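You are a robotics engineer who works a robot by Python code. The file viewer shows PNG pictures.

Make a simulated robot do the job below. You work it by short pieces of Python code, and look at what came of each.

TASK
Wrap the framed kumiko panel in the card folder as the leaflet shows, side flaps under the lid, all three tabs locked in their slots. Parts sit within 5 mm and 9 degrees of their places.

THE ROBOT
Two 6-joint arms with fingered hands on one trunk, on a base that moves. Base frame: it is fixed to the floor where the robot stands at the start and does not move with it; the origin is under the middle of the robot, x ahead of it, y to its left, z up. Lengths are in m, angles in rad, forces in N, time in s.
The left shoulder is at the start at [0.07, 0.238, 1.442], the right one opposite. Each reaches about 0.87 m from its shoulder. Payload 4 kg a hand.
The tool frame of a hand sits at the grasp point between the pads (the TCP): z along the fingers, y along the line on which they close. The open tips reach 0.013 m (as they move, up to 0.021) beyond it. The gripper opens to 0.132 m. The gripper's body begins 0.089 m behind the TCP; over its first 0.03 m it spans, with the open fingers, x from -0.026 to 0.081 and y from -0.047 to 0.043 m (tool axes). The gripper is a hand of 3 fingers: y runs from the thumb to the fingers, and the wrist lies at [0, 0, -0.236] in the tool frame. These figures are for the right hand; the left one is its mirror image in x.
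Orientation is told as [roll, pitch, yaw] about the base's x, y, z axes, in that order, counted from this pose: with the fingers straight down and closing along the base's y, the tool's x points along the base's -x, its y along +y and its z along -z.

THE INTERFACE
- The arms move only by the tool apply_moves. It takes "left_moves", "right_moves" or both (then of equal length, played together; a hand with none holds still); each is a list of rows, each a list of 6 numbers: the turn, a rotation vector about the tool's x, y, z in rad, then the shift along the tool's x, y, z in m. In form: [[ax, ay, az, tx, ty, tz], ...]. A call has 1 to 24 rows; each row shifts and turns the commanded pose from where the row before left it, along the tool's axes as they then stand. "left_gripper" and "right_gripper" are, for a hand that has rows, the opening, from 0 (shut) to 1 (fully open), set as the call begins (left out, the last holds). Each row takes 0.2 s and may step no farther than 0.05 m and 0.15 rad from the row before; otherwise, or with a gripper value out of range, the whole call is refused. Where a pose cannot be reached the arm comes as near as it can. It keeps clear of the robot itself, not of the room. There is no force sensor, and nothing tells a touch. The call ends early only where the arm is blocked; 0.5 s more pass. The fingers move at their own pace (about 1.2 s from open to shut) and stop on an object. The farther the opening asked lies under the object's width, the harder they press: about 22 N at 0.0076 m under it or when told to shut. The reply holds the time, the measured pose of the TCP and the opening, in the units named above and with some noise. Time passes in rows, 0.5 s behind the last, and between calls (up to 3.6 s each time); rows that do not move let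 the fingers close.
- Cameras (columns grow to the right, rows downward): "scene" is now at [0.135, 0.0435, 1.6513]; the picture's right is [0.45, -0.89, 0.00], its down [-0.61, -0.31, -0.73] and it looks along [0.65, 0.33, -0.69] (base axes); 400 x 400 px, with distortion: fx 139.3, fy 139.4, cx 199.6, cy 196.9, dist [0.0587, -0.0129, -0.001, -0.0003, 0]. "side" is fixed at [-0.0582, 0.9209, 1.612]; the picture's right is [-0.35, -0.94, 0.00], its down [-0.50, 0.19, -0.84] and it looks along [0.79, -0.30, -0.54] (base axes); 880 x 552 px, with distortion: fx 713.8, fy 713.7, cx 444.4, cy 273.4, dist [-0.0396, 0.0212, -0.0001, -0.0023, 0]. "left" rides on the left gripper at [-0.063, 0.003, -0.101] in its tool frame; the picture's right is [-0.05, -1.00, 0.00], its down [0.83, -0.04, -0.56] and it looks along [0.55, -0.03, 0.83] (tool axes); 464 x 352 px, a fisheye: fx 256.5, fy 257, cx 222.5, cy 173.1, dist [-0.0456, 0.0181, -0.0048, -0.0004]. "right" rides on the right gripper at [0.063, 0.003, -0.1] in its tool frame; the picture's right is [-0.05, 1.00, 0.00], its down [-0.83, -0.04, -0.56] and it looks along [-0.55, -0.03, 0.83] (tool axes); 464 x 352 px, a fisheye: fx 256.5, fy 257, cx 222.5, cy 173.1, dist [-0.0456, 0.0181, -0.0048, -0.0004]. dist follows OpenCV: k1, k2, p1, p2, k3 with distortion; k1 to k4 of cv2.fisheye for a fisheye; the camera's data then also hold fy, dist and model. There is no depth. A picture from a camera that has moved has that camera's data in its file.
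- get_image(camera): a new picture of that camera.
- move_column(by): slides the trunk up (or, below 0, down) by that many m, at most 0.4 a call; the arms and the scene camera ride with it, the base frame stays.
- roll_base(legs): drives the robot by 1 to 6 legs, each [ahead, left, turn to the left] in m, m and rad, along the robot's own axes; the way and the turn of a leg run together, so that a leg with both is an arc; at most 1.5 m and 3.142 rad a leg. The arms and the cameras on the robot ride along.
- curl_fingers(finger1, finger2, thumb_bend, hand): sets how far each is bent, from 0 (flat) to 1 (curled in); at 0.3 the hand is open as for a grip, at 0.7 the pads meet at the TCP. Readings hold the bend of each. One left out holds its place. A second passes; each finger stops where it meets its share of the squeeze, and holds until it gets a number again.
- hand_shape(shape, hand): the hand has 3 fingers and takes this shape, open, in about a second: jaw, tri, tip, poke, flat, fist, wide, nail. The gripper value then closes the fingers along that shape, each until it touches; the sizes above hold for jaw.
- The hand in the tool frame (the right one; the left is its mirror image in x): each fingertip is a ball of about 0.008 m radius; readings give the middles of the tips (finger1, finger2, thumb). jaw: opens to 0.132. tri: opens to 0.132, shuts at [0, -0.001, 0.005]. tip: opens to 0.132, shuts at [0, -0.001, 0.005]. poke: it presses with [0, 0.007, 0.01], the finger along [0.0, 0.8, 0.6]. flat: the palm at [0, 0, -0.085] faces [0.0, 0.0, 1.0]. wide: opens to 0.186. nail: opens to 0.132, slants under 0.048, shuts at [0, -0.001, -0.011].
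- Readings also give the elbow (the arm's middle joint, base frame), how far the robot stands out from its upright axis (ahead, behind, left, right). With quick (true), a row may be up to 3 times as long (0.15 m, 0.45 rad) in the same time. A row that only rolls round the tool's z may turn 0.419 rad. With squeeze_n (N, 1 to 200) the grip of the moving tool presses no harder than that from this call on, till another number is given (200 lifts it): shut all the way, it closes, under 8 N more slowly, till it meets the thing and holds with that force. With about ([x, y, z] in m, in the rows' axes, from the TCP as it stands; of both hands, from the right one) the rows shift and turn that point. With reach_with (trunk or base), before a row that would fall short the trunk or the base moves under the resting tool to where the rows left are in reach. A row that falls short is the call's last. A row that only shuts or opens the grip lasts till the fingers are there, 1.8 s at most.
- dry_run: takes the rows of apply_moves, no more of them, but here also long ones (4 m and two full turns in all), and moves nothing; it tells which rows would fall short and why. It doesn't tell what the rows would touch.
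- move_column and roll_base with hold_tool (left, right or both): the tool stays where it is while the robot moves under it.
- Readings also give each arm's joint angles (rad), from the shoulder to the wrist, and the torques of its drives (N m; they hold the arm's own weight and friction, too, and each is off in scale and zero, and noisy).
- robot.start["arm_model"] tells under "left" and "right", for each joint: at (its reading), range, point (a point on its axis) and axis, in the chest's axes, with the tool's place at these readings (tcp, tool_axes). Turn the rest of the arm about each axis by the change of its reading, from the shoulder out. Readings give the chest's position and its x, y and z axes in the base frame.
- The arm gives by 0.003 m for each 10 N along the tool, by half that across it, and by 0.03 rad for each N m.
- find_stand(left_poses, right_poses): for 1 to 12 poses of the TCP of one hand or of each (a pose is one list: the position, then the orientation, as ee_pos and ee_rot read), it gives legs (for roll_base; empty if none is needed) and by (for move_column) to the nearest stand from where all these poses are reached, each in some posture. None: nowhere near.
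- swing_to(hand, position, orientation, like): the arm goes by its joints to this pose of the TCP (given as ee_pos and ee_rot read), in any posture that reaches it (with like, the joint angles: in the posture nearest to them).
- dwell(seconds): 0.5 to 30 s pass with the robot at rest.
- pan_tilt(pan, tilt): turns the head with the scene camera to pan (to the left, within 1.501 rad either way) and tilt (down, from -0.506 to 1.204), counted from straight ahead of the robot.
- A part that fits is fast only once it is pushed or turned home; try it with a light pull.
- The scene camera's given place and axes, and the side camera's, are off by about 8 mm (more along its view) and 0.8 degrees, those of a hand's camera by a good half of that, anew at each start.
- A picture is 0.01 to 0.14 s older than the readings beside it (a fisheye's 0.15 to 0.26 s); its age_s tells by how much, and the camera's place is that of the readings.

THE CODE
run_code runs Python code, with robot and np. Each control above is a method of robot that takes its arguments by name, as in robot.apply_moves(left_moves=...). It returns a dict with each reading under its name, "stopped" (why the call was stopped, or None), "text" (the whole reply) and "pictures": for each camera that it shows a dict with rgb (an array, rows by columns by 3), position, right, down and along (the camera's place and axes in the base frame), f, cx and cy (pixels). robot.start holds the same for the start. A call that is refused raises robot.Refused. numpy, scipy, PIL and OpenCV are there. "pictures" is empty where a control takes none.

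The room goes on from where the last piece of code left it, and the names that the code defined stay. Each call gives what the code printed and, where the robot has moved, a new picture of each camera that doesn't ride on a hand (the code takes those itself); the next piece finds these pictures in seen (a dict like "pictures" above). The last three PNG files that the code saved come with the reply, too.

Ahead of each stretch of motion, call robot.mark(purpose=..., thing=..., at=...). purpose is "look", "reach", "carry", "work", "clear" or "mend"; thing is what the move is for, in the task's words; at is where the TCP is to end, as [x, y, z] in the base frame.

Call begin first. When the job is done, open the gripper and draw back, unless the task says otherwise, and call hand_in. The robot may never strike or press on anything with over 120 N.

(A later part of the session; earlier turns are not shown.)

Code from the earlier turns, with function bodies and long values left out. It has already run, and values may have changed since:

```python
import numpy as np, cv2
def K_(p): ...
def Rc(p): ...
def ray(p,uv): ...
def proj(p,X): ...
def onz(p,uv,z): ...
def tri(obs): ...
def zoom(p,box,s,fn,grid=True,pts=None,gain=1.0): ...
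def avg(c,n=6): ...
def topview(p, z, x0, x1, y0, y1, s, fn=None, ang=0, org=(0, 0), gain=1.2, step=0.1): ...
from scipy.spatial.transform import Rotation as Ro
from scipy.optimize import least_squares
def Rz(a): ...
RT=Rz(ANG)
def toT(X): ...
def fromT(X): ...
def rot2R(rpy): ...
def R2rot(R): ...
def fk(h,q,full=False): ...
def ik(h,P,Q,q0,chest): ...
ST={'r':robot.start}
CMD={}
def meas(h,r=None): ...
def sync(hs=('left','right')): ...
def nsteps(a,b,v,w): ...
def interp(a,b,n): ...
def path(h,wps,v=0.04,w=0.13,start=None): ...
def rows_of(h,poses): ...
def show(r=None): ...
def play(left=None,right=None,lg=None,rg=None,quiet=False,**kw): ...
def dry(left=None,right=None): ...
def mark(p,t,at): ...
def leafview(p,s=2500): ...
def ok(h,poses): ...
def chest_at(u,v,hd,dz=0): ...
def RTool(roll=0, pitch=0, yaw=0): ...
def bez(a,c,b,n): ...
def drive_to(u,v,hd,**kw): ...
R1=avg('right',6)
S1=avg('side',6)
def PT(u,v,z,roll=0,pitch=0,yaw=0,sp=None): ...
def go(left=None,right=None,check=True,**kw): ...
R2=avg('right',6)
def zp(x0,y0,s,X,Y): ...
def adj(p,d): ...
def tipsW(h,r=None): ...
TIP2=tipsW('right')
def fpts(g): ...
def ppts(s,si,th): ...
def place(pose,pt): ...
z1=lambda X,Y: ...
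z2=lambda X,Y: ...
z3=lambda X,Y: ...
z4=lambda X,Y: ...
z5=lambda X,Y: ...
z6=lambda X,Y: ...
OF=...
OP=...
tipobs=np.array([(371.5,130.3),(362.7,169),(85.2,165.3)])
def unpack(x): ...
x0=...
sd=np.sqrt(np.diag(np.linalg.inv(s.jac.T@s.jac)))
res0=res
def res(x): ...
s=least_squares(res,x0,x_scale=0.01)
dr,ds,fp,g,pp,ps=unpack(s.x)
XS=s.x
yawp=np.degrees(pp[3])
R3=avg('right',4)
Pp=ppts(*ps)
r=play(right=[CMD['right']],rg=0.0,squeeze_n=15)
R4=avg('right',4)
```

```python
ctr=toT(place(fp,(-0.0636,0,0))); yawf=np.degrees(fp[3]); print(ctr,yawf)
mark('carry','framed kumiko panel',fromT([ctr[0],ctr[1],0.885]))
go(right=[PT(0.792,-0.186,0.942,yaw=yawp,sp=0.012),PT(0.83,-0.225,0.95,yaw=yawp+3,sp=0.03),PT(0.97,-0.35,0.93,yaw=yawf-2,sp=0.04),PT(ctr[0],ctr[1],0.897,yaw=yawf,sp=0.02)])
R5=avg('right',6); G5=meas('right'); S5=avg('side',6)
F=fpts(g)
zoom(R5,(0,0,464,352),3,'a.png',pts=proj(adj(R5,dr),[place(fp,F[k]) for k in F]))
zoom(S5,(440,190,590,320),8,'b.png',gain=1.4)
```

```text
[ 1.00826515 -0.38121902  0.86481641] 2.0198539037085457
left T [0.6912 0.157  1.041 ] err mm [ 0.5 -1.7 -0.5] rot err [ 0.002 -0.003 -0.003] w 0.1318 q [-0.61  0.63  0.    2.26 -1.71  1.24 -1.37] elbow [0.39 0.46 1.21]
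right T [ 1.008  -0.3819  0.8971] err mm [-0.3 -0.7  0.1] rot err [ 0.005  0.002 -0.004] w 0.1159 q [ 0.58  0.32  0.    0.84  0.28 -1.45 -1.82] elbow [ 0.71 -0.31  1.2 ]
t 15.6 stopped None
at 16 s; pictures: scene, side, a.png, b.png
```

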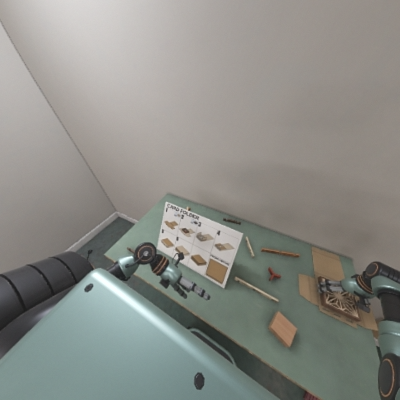

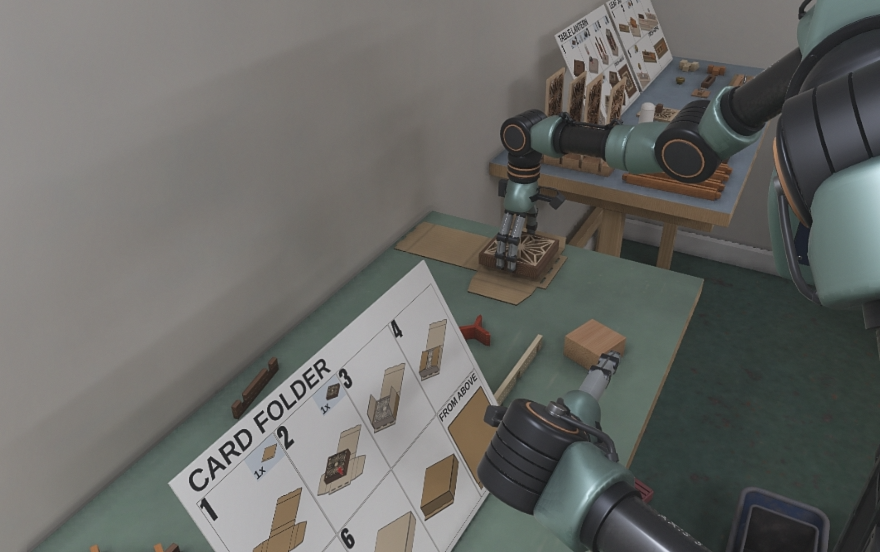

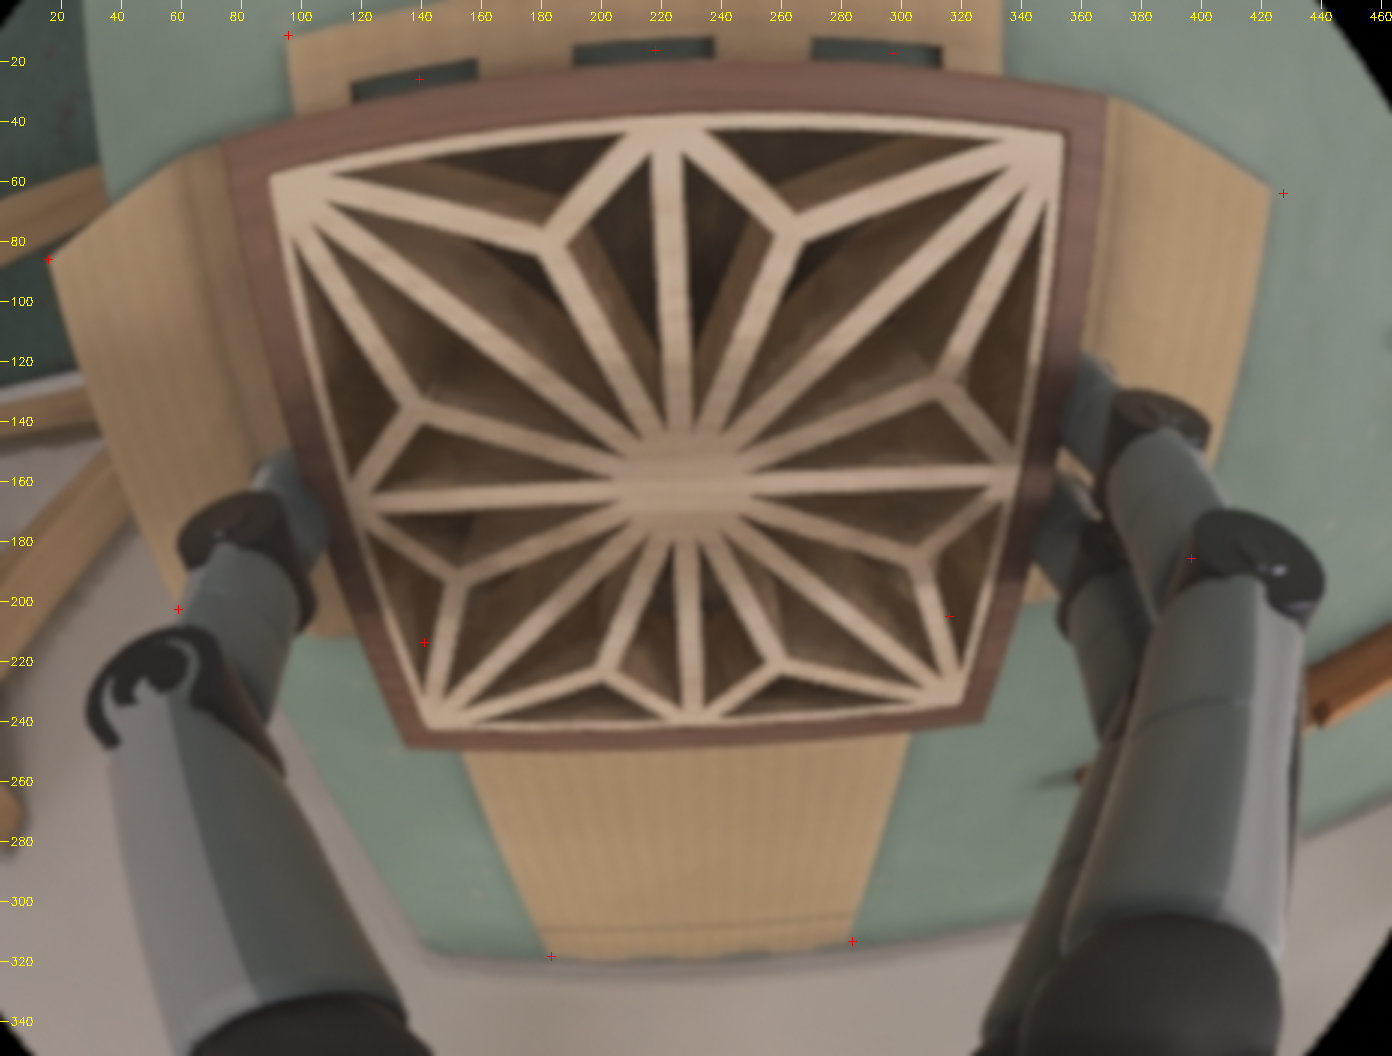

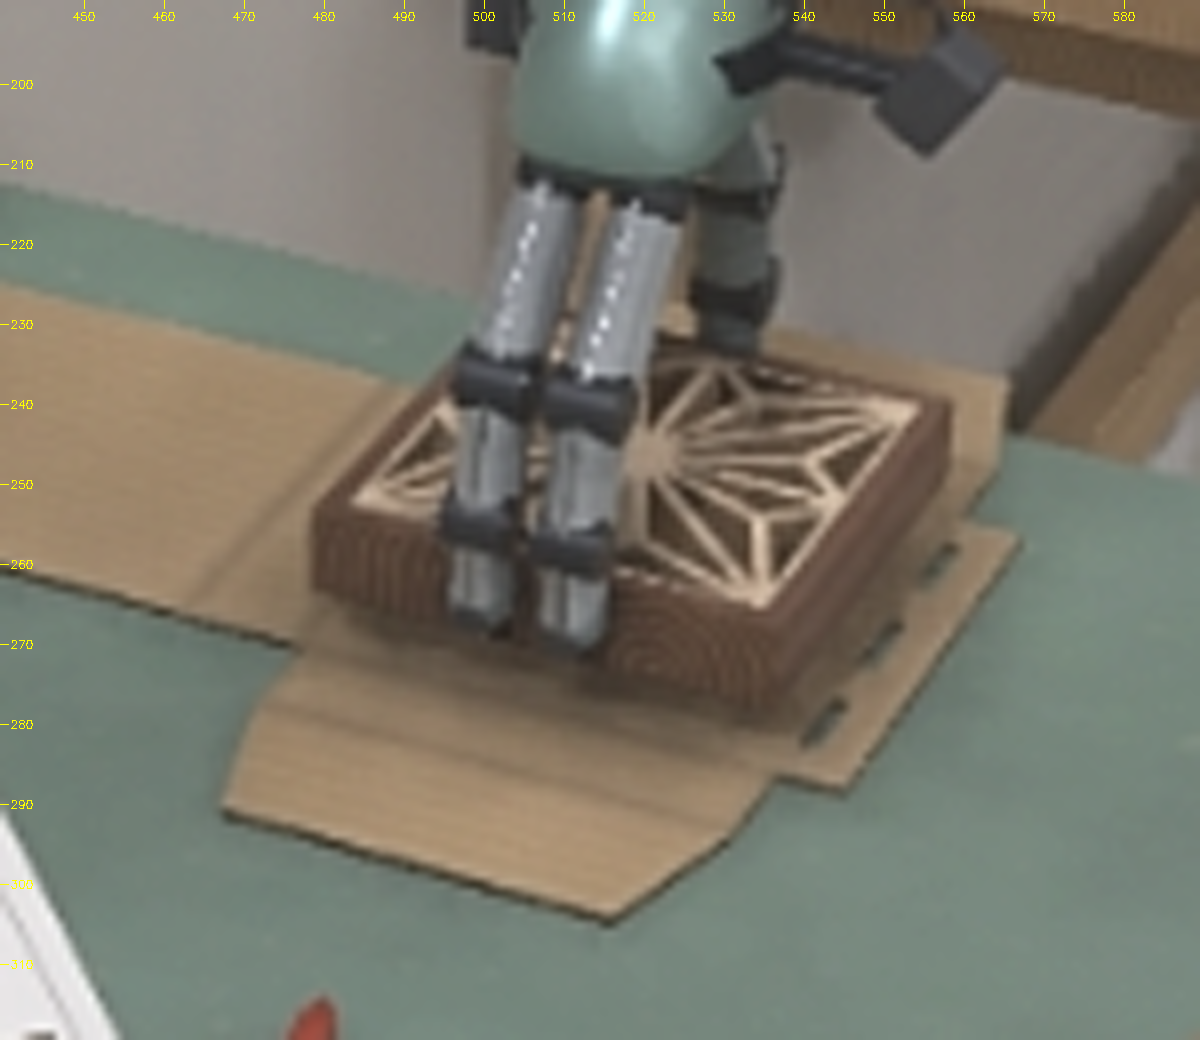

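```python
z7=lambda X,Y:zp(440,190,8,X,Y)
OF5={'lipR':z6(286,37),'RFn':z6(47,259),'LFn':z6(1271,187),'eR':z6(545,958),'eL':z6(851,945),'s1':z6(350,83),'s2':z6(477,59),'s3':z6(572,45),'s4':z6(715,37),'s5':z6(811,37),'s6':z6(942,47)}
OP5={'NR':z6(219,140),'NL':z6(1108,94),'FL':z6(984,721),'FR':z6(406,748),'iNR':z6(269,176),'iNL':z6(1064,131),'iFL':z6(961,704),'iFR':z6(425,730)}
OPS={'FL':z7(311,512),'NL':z7(768,627),'NR':z7(953,402),'bFL':z7(311,585),'bNL':z7(765,708),'iFL':z7(352,499),'iNL':z7(762,607),'iNR':z7(923,405)}
OP4={'NR':z6(221,139),'NL':z6(1107,94),'FL':z6(984,721),'FR':z6(406,748),'iNR':z6(269,176),'iNL':z6(1064,131),'iFL':z6(961,704),'iFR':z6(425,730)}
OP3={'NR':z6(312,120),'NL':z6(1009,84),'FL':z6(940,623),'FR':z6(436,645),'iNR':z6(351,150),'iNL':z6(972,115),'iFL':z6(917,603),'iFR':z6(456,625)}
def res2(x):
    dr,ds,fp,g,pp,ps=unpack(x[:32]); p5=x[32:36]; sw,sd_=x[36:38]; n=x[38:].reshape(5,6)
    cams={'R1':adj(R1,dr+n[0]),'R2':adj(R2,dr+n[1]),'R3':adj(R3,dr+n[2]),'R4':adj(R4,dr+n[3]),'R5':adj(R5,dr+n[4]),'S':adj(S1,ds)}; o=[]
    F=fpts(g); Pp=ppts(*ps)
    for i,(c,e) in enumerate([(-1,-1),(-1,1),(0,-1),(0,1),(1,-1),(1,1)]): F[f's{i+1}']=(-g[2]-sd_/2,c*g[3]+e*sw/2)
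    for c,d in OF+[('R5',OF5)]:
        for k,uv in d.items(): o+=list((proj(cams[c],place(fp,F[k]))[0]-uv)/0.5)
    for c,d,P in [(c,d,pp) for c,d in OP+[('R3',OP3),('R4',OP4)]]+[('R5',OP5,p5),('S',OPS,p5)]:
        for k,uv in d.items(): o+=list((proj(cams[c],place(P,Pp[k]))[0]-uv)/0.5)
    o+=list(((proj(adj(R2,dr),TIP2)-tipobs)/1.2).ravel())
    o+=list(dr[:3]/0.004)+list(dr[3:]/0.008)+list(ds[:3]/0.01)+list(ds[3:]/0.014)+[(x[23]-0.003)/0.0001]
    o+=list((n/np.array([.0007]*3+[.003]*3)).ravel())
    return np.array(o)
s=least_squares(res2,np.r_[XS,1.008,-0.381,0.90,0.035,0.023,0.0045,np.zeros(30)],x_scale=0.01,loss='soft_l1',f_scale=2)
dr,ds,fp,g,pp,ps=unpack(s.x[:32]); p5=s.x[32:36]
for n,a in zip(['dr','ds','fp','g','pp','ps'],unpack(s.x[:32])): print(n,a.round(4))
print('p5',p5.round(4),'slot',s.x[36:38].round(4),'rms',np.sqrt(np.mean(s.fun**2)))
rel=Rz(-fp[3])@(p5[:3]-fp[:3]); print('panel rel folder',rel.round(4),'gap',rel[2]-ps[2],'yaw',np.degrees(p5[3]-fp[3]))
```

```text
dr [-0.002   0.0032  0.0016 -0.0045  0.0049  0.0047]
ds [ 0.003  -0.0018  0.0087 -0.0077 -0.0041  0.0038]
fp [ 1.0712 -0.3806  0.8634  0.0293]
g [0.0639 0.1412 0.1274 0.04   0.1361 0.1126 0.0146 0.003  0.1851]
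pp [ 0.7856 -0.1791  0.9247 -0.286 ]
ps [0.1192 0.1059 0.0229]
p5 [ 1.0069 -0.3799  0.9016  0.0266] slot [0.0237 0.0025] rms 0.8775091211830516
panel rel folder [-0.0643  0.0025  0.0382] gap 0.015308210193930371 yaw -0.15681505743208385
at 16 s; pictures: none, as the robot has not moved
```

```python
c=toT(CMD['right'][0]); print(c)
mark('carry','framed kumiko panel',fromT([c[0]+0.0008,c[1]-0.0023,0.8815]))
go(right=[PT(c[0]+0.0008,c[1]-0.0023,0.887,yaw=yawf+0.15,sp=0.006),PT(c[0]+0.0008,c[1]-0.0023,0.8815,yaw=yawf+0.15,sp=0.003)])
print(ST['r']['right_joint torques'],ST['r']['right_fingertips'])
R6=avg('right',6); G6=meas('right'); S6=avg('side',6)
zoom(R6,(0,0,464,352),3,'a.png')
zoom(S6,(440,190,590,320),8,'b.png',gain=1.4)
```

```text
[ 1.00826515 -0.38121902  0.897     ]
left T [0.6868 0.1583 1.0419] err mm [-3.9 -0.5  0.4] rot err [ 0.002 -0.003 -0.003] w 0.1318 q [-0.61  0.63  0.    2.26 -1.71  1.24 -1.37] elbow [0.39 0.46 1.21]
right T [ 1.0085 -0.3841  0.883 ] err mm [-0.6 -0.6  1.5] rot err [ 0.    -0.003  0.   ] w 0.1152 q [ 0.61  0.31  0.    0.74  0.26 -1.38 -1.84] elbow [ 0.71 -0.31  1.21]
t 16.7 stopped None
[17.83, 4.09, 0.09, 5.25, 0.17, 0.18, -0.06] [[0.0123, 0.0655, 0.0055], [-0.0118, 0.0649, 0.0051], [0.0, -0.0663, 0.0037]]
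at 17 s; pictures: scene, side, a.png, b.png
```

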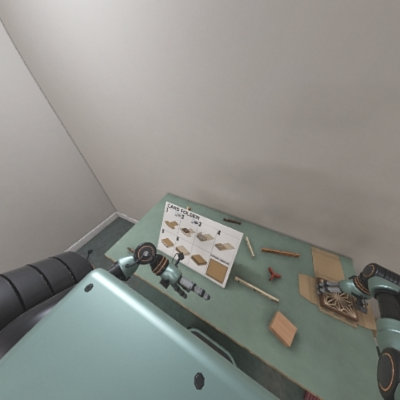

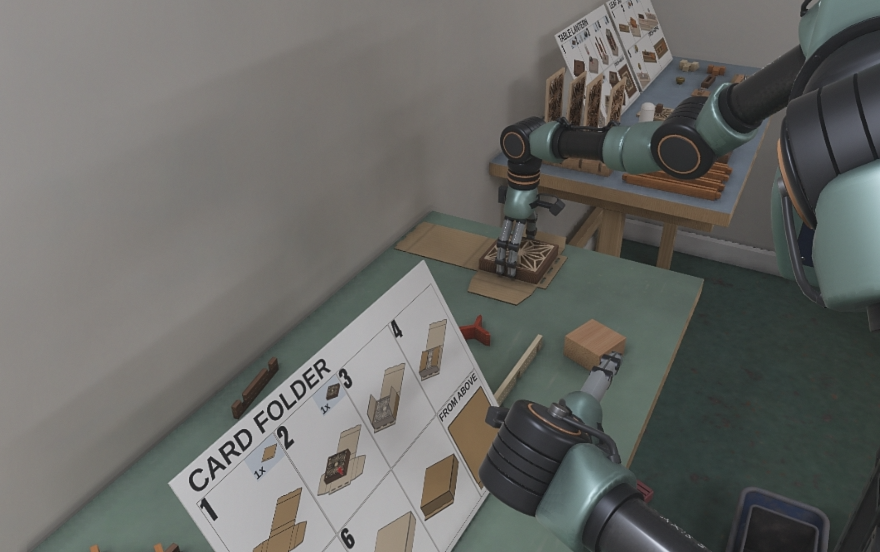

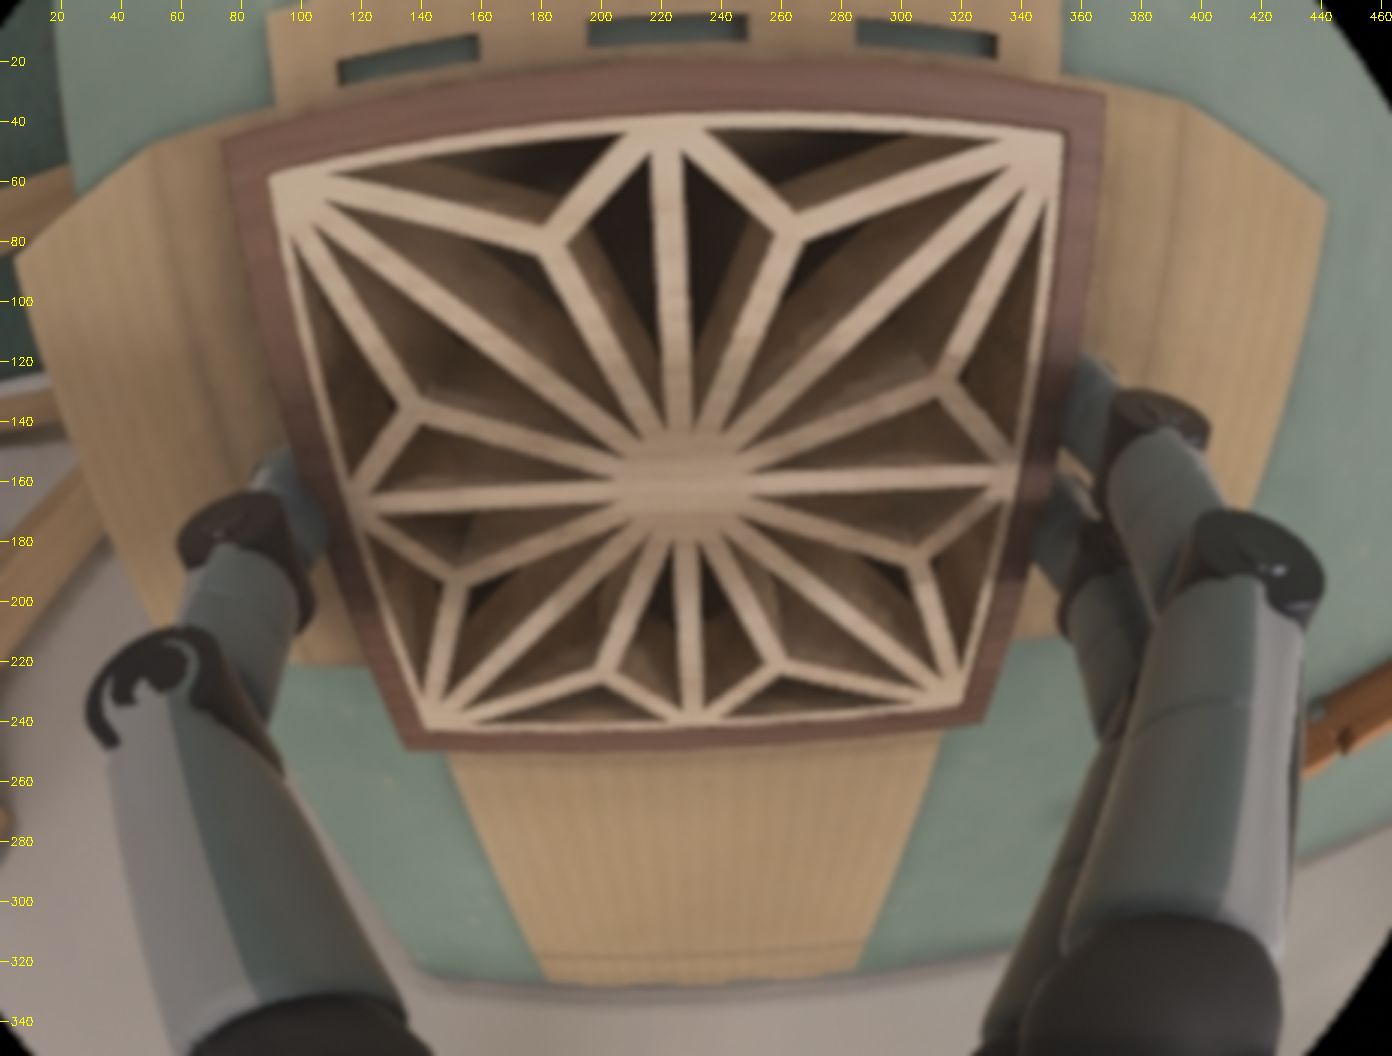

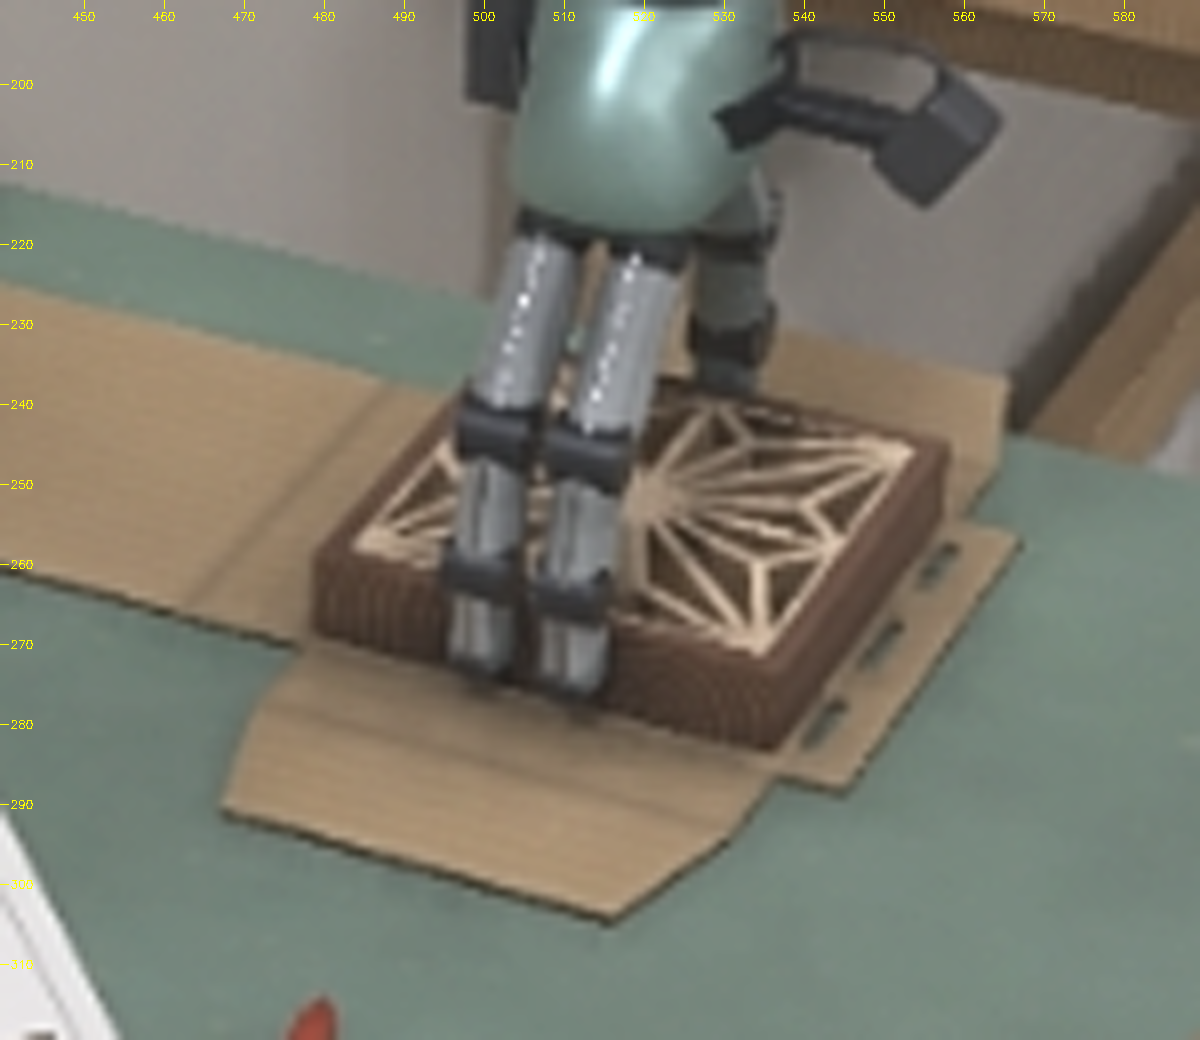

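```python
OF6={'lipR':z6(265,15),'RFn':z6(14,258),'LFn':z6(1327,204),'eR':z6(546,982),'eL':z6(857,967)}
sn=[z6(337,60),z6(479,33),z6(586,19),z6(748,14),z6(856,17),z6(997,33)]; sf=[z6(340,87),z6(481,61),z6(588,47),z6(748,42),z6(856,44),z6(997,60)]
cam=adj(R6,dr); zc=0.8634
tf=lambda X:(toT(X)-fp[:3])@Rz(fp[3])
for k,uv in OF6.items(): print(k,tf(onz(cam,uv,zc))[0].round(4))
print(tf(onz(cam,sn,zc)).round(4)[:,:2].T); print(tf(onz(cam,sf,zc)).round(4)[:,:2].T)
for k,uv in OP5.items(): print(k,tf(onz(cam,uv,zc+0.023))[0].round(4))
```

```text
lipR [-0.1424 -0.0626  0.    ]
RFn [-0.1143 -0.1349  0.    ]
LFn [-0.1135  0.1365  0.    ]
eR [ 0.1862 -0.064   0.    ]
eL [0.1831 0.0648 0.    ]
[[-0.1311 -0.131  -0.1311 -0.1309 -0.131  -0.131 ]
 [-0.0504 -0.0269 -0.0107  0.0131  0.0295  0.0528]]
[[-0.1264 -0.1263 -0.1266 -0.1263 -0.1266 -0.1264]
 [-0.0504 -0.0269 -0.0106  0.013   0.0294  0.0529]]
NR [-0.1227 -0.0602  0.023 ]
NL [-0.1235  0.0601  0.023 ]
FL [-0.0044  0.0606  0.023 ]
FR [-0.0036 -0.059   0.023 ]
iNR [-0.1157 -0.053   0.023 ]
iNL [-0.1171  0.0532  0.023 ]
iFL [-0.0107  0.0539  0.023 ]
iFR [-0.0097 -0.053   0.023 ]
at 17 s; pictures: none, as the robot has not moved
```

```python
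FP=np.array([1.0705,-0.3803,0.8633,0.0293])
def FT(a,b,z): return FP[:3]+Rz(FP[3])@np.array([a,b,z])
def PF(a,b,z,roll=0,pitch=0,yaw=0,sp=None):
    p=FT(a,b,z); t=(fromT(p),RT@Rz(FP[3])@rot2R(np.radians([roll,pitch,yaw])))
    return t+(sp,) if sp else t
def toF(X): return (toT(X)-FP[:3])@Rz(FP[3])
mark('clear','framed kumiko panel',PF(-0.063,0,0.065)[0])
play(right=[CMD['right']],rg=1.0,quiet=True)
go(right=[PF(-0.063,0.0,0.06,sp=0.02)],quiet=True)
mark('reach','left side flap',PF(-0.063,0.125,0.02)[0])
go(right=[PF(-0.063,0.04,0.075),PF(-0.063,0.122,0.06)],quiet=True)
r=robot.hand_shape(shape='nail',hand='right'); ST['r']=r; print(r['right_fingertips'],r['right_width'])
go(right=[PF(-0.063,0.127,0.035,sp=0.007)],rg=0.25)
r=ST['r']; print(r['right_fingertips'],r['right_width'],r['right_bend'])
R7=avg('right',6); S7=avg('side',6)
zoom(R7,(0,0,464,352),3,'a.png',pts=proj(adj(R7,dr),tipsW('right')))
zoom(S7,(440,190,590,320),8,'b.png',gain=1.4)
```

```text
[[0.012, 0.0739, 0.0051], [-0.0121, 0.0742, 0.0051], [-0.0002, -0.0747, 0.0034]] 0.1309
left T [0.6896 0.1577 1.0413] err mm [-1.1 -1.1 -0.2] rot err [ 0.002 -0.003 -0.003] w 0.1318 q [-0.61  0.63  0.    2.26 -1.71  1.24 -1.37] elbow [0.39 0.46 1.21]
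right T [ 1.0029 -0.257   0.899 ] err mm [-0.9 -1.8  0.7] rot err [0.002 0.    0.002] w 0.0691 q [ 0.48  0.1   0.    1.08  0.09 -1.56 -1.65] elbow [ 0.69 -0.24  1.17]
t 23.3 stopped None
[[0.0117, 0.0341, -0.0059], [-0.012, 0.0344, -0.0051], [0.0005, -0.047, 0.0044]] 0.0691 [0.57, 0.56, 0.46]
at 24 s; pictures: scene, side, a.png, b.png
```

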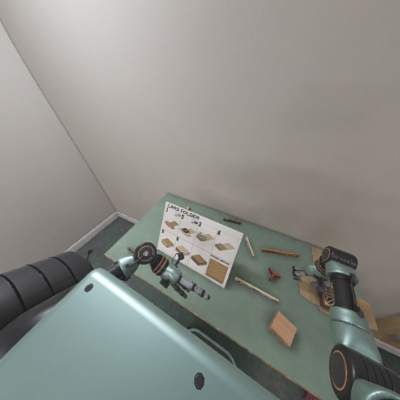

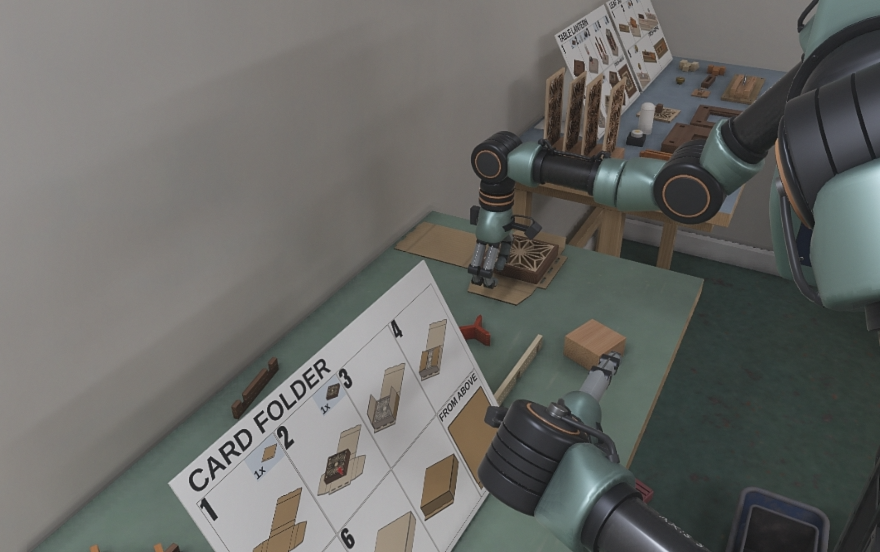

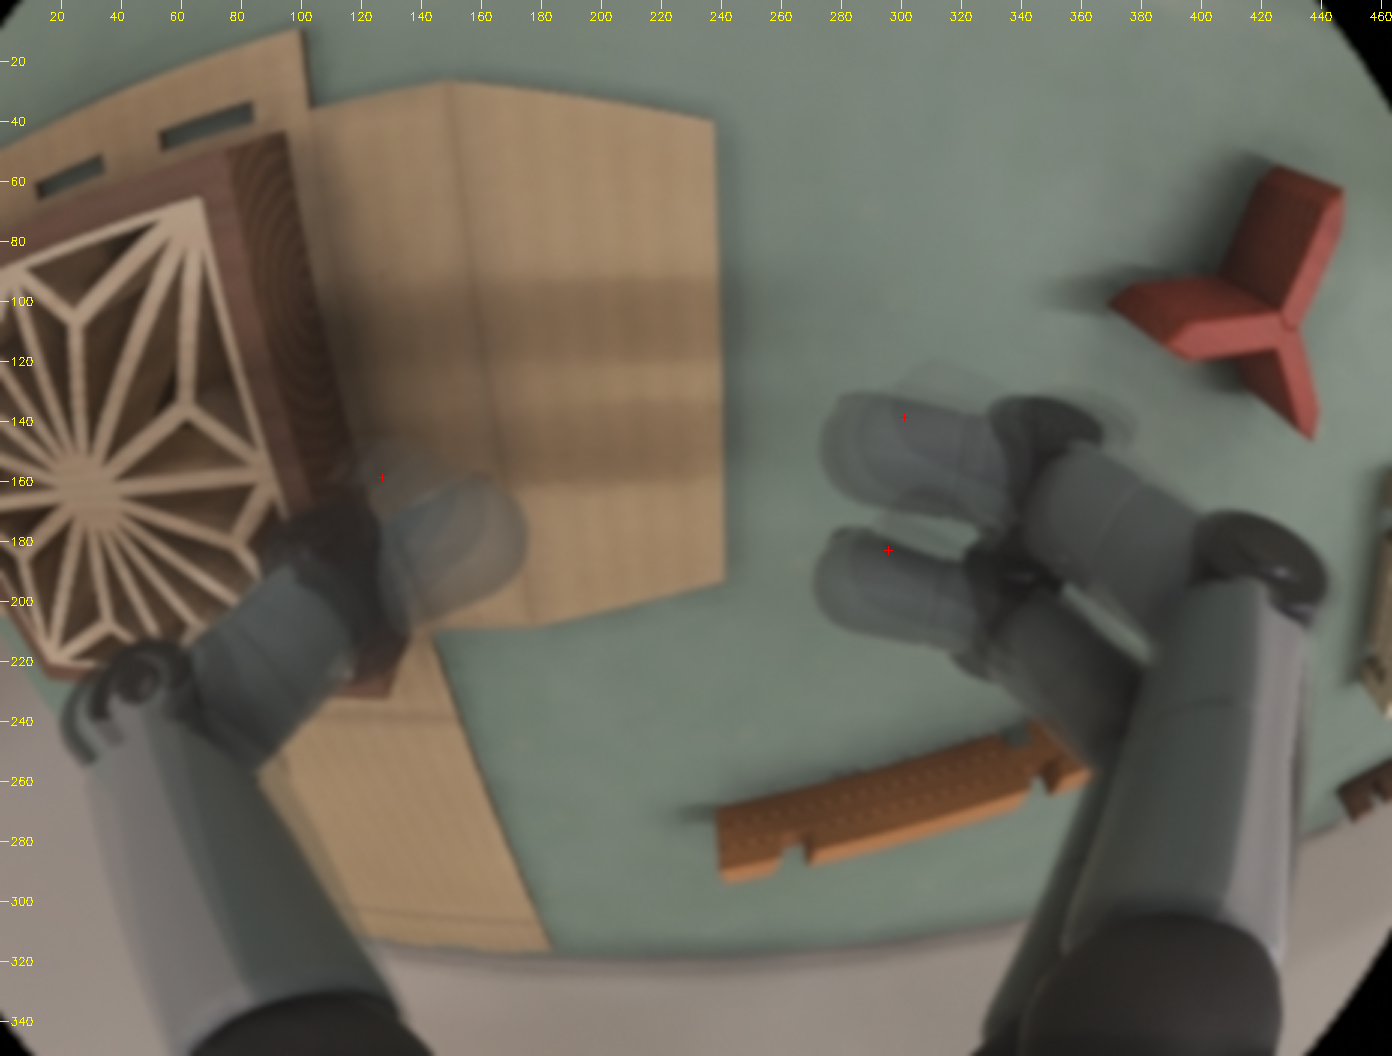

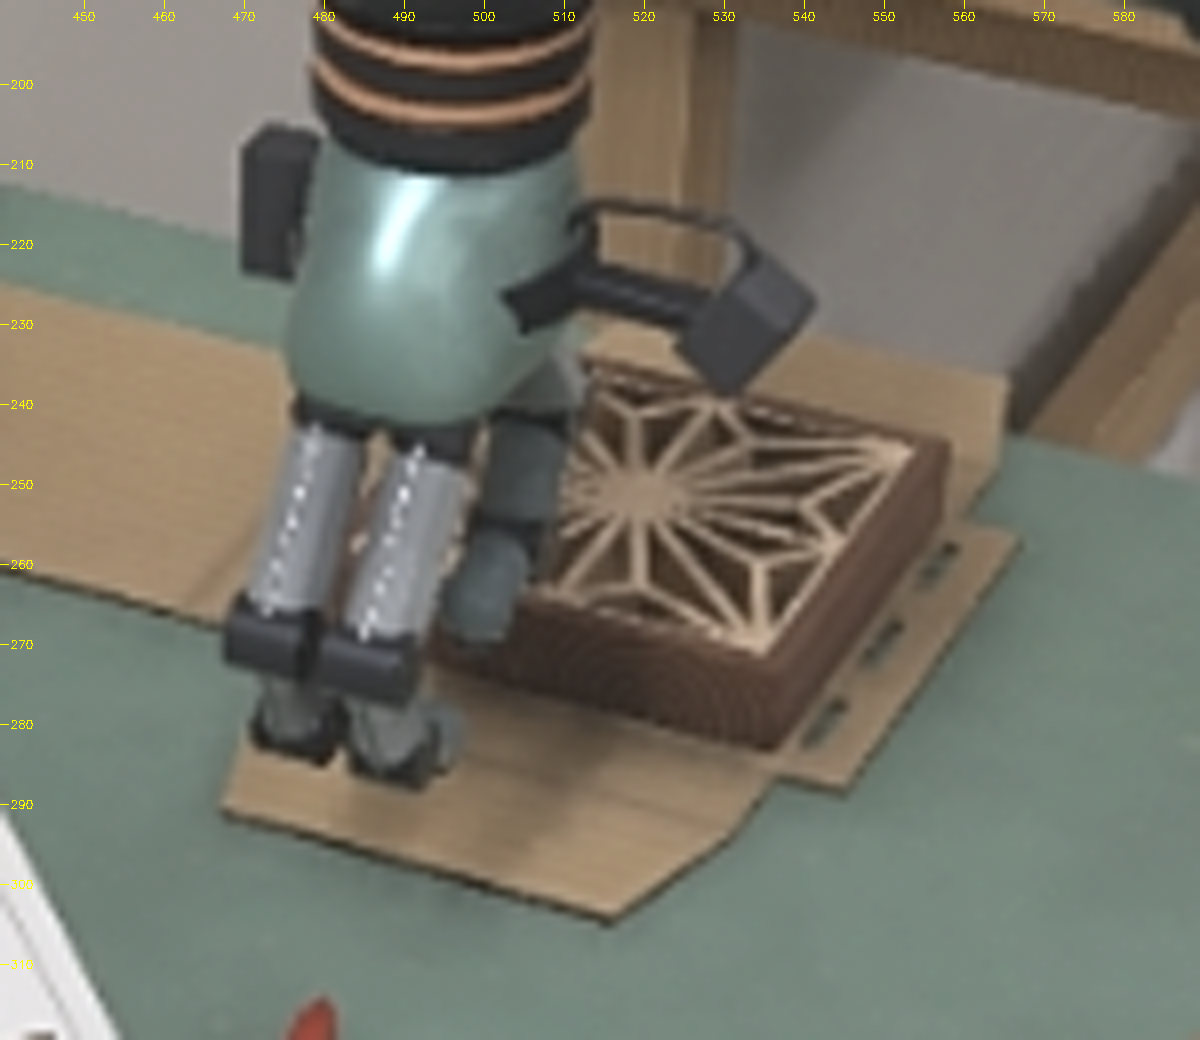

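```python
def rd(c='right'):
    r=robot.get_image(camera=c); ST['r']=r; return r
r=rd(); print({k:r[k] for k in ['time','right_fingertips','right_width','right_bend','right_ee_pos']})
R7=avg('right',6); S7=avg('side',6)
zoom(R7,(60,90,400,260),4,'a.png',pts=proj(adj(R7,dr),tipsW('right')),gain=1.7)
zoom(S7,(455,235,535,310),12,'b.png',gain=1.6)
```

```text
Traceback (most recent call last):
  File "code25", line 4, in <module>
    r=rd(); print({k:r[k] for k in ['time','right_fingertips','right_width','right_bend','right_ee_pos']})
                     ~^^^
KeyError: 'time'
at 24 s; pictures: none, as the robot has not moved
```

```python
print(r.keys())
def rd():
    r=robot.dwell(seconds=0.5); ST['r']=r; return r
r=rd(); print({k:r[k] for k in ['time','right_fingertips','right_width','right_bend','right_ee_pos']})
R7=avg('right',6); S7=avg('side',6)
zoom(R7,(60,90,400,260),4,'a.png',pts=proj(adj(R7,dr),tipsW('right')),gain=1.7)
zoom(S7,(455,235,535,310),12,'b.png',gain=1.6)
```

```text
dict_keys(['stopped', 'text', 'taken', 'pictures'])
{'time': 24.5, 'right_fingertips': [[0.0127, 0.0238, -0.0104], [-0.0113, 0.0239, -0.0106], [-0.0005, -0.0255, -0.0119]], 'right_width': 0.0329, 'right_bend': [0.65, 0.65, 0.48], 'right_ee_pos': [0.9293, 0.4559, 0.899]}
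at 24 s; pictures: scene, side, a.png, b.png
```

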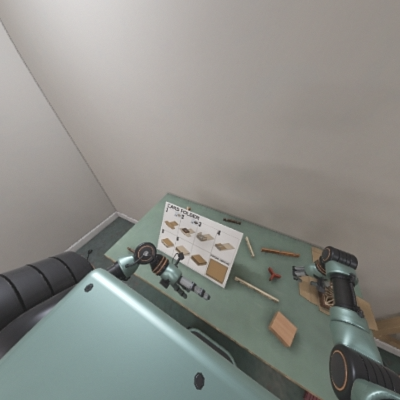

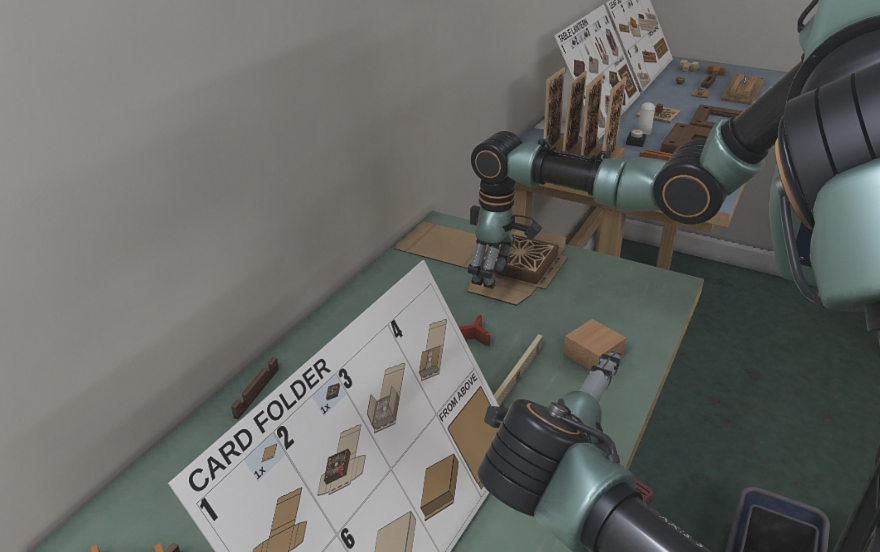

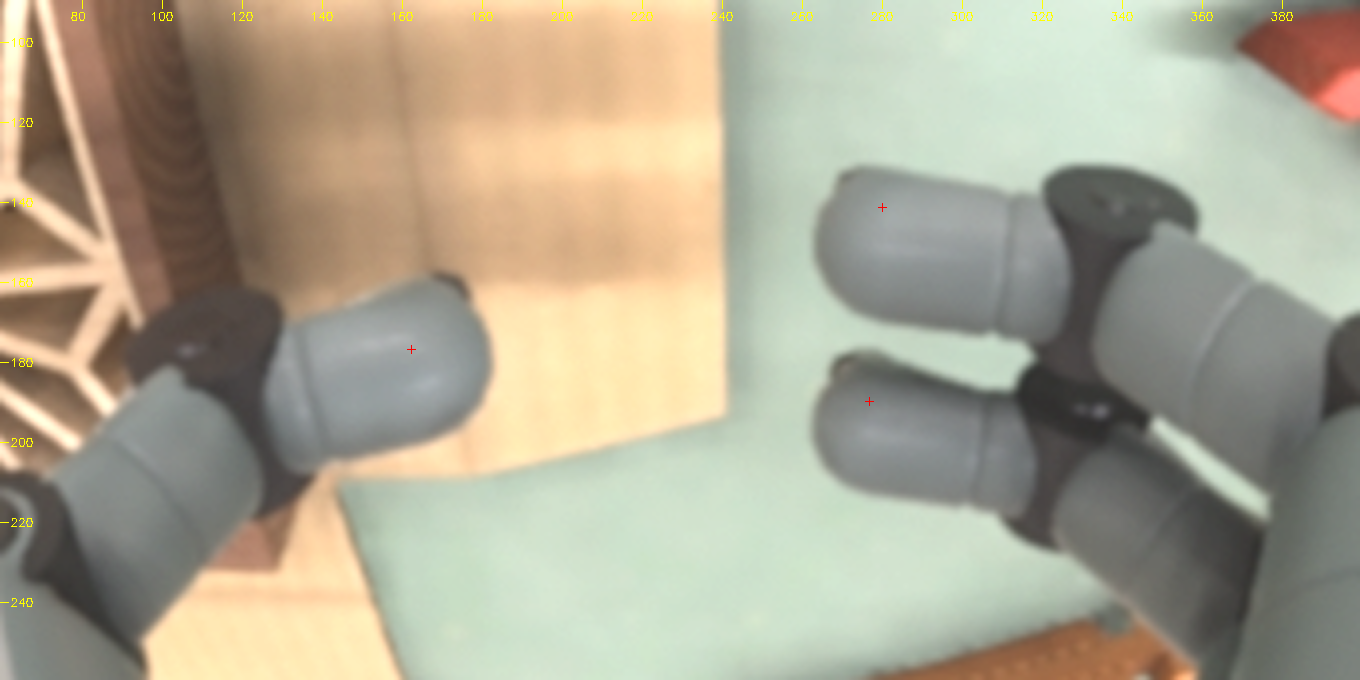

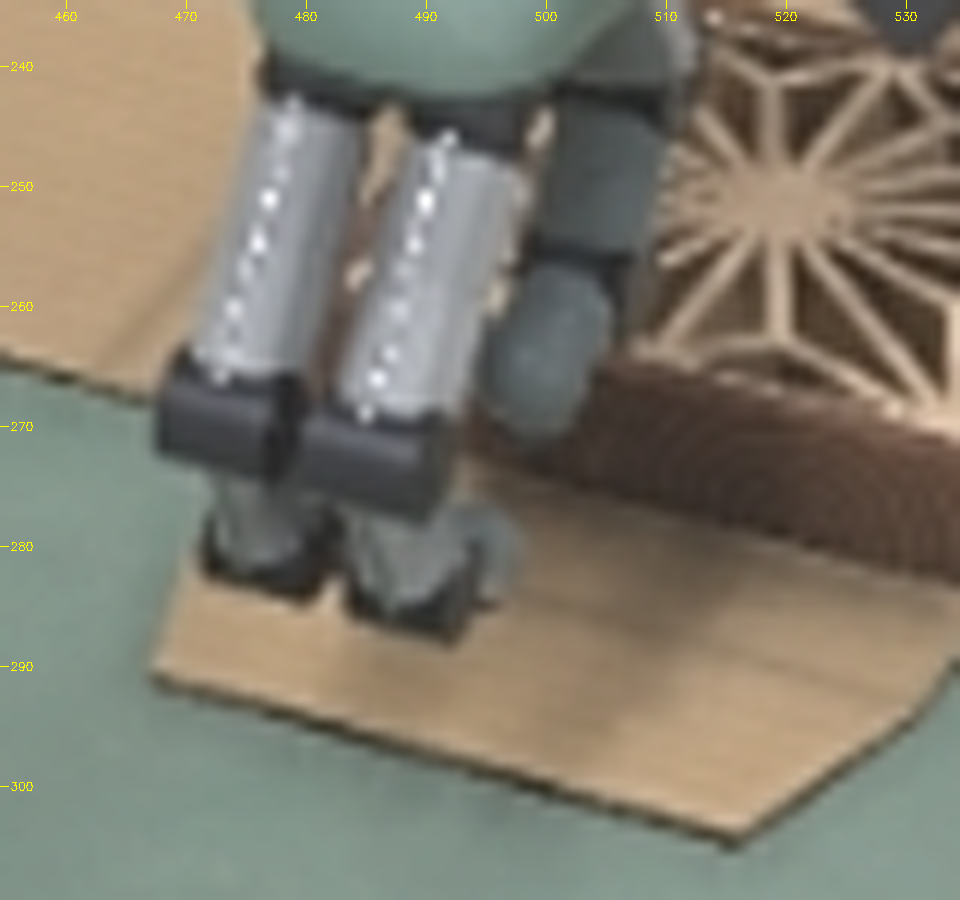

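```python
cam=adj(R7,dr)
print('flap corners',toF(onz(cam,[z6(714,121),z6(726,581),z6(449,82),z6(538,625),z6(308,109),z6(432,632),z6(300,28)],0.8633)).round(4))
print('tcp',toF(meas('right')[0]).round(4))
mark('reach','left side flap',PF(-0.063,0.124,-0.002)[0])
go(right=[PF(-0.063,0.1245,0.008,roll=-3,sp=0.014),PF(-0.063,0.1245,-0.003,roll=-3,sp=0.004)])
def fin(h='right'):
    r=ST['r']; print('tcpF',toF(meas(h)[0]).round(4),'cmdF',toF(CMD[h][0]).round(4),'tips',r[h+'_fingertips'],'tq',r[h+'_joint torques']); print(' tipsF',toF(tipsW(h)).round(4).tolist())
fin()
R8=avg('right',4); S8=avg('side',4)
zoom(R8,(60,40,400,260),4,'a.png',gain=1.5)
zoom(S8,(455,245,535,320),12,'b.png',gain=1.6)
```

```text
flap corners [[-0.1135  0.1361  0.    ]
 [-0.015   0.1363  0.    ]
 [-0.1252  0.091   0.    ]
 [-0.004   0.0917  0.    ]
 [-0.1257  0.0634  0.    ]
 [-0.0025  0.0644  0.    ]
 [-0.1419  0.0637  0.    ]]
tcp [-0.0641  0.1254  0.0357]
left T [0.6896 0.1578 1.0413] err mm [-1.1 -1.  -0.2] rot err [ 0.002 -0.003 -0.003] w 0.1318 q [-0.61  0.63  0.    2.26 -1.71  1.24 -1.37] elbow [0.39 0.46 1.21]
right T [ 1.0028 -0.2574  0.8606] err mm [-1.1  0.3  0.3] rot err [0.003 0.003 0.002] w 0.0326 q [ 0.5   0.07  0.    0.92  0.01 -1.42 -1.64] elbow [ 0.69 -0.23  1.18]
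t 25.7 stopped None
tcpF [-0.0641  0.1248 -0.0027] cmdF [-0.063   0.1245 -0.003 ] tips [[0.0127, 0.0238, -0.0104], [-0.0113, 0.0239, -0.0106], [-0.0005, -0.0255, -0.0119]] tq [17.64, 1.04, 0.03, 7.19, -0.11, 0.01, 0.0]
 tipsF [[-0.0768, 0.1491, 0.0066], [-0.0528, 0.1492, 0.0067], [-0.0635, 0.0999, 0.0104]]
at 26 s; pictures: scene, side, a.png, b.png
```

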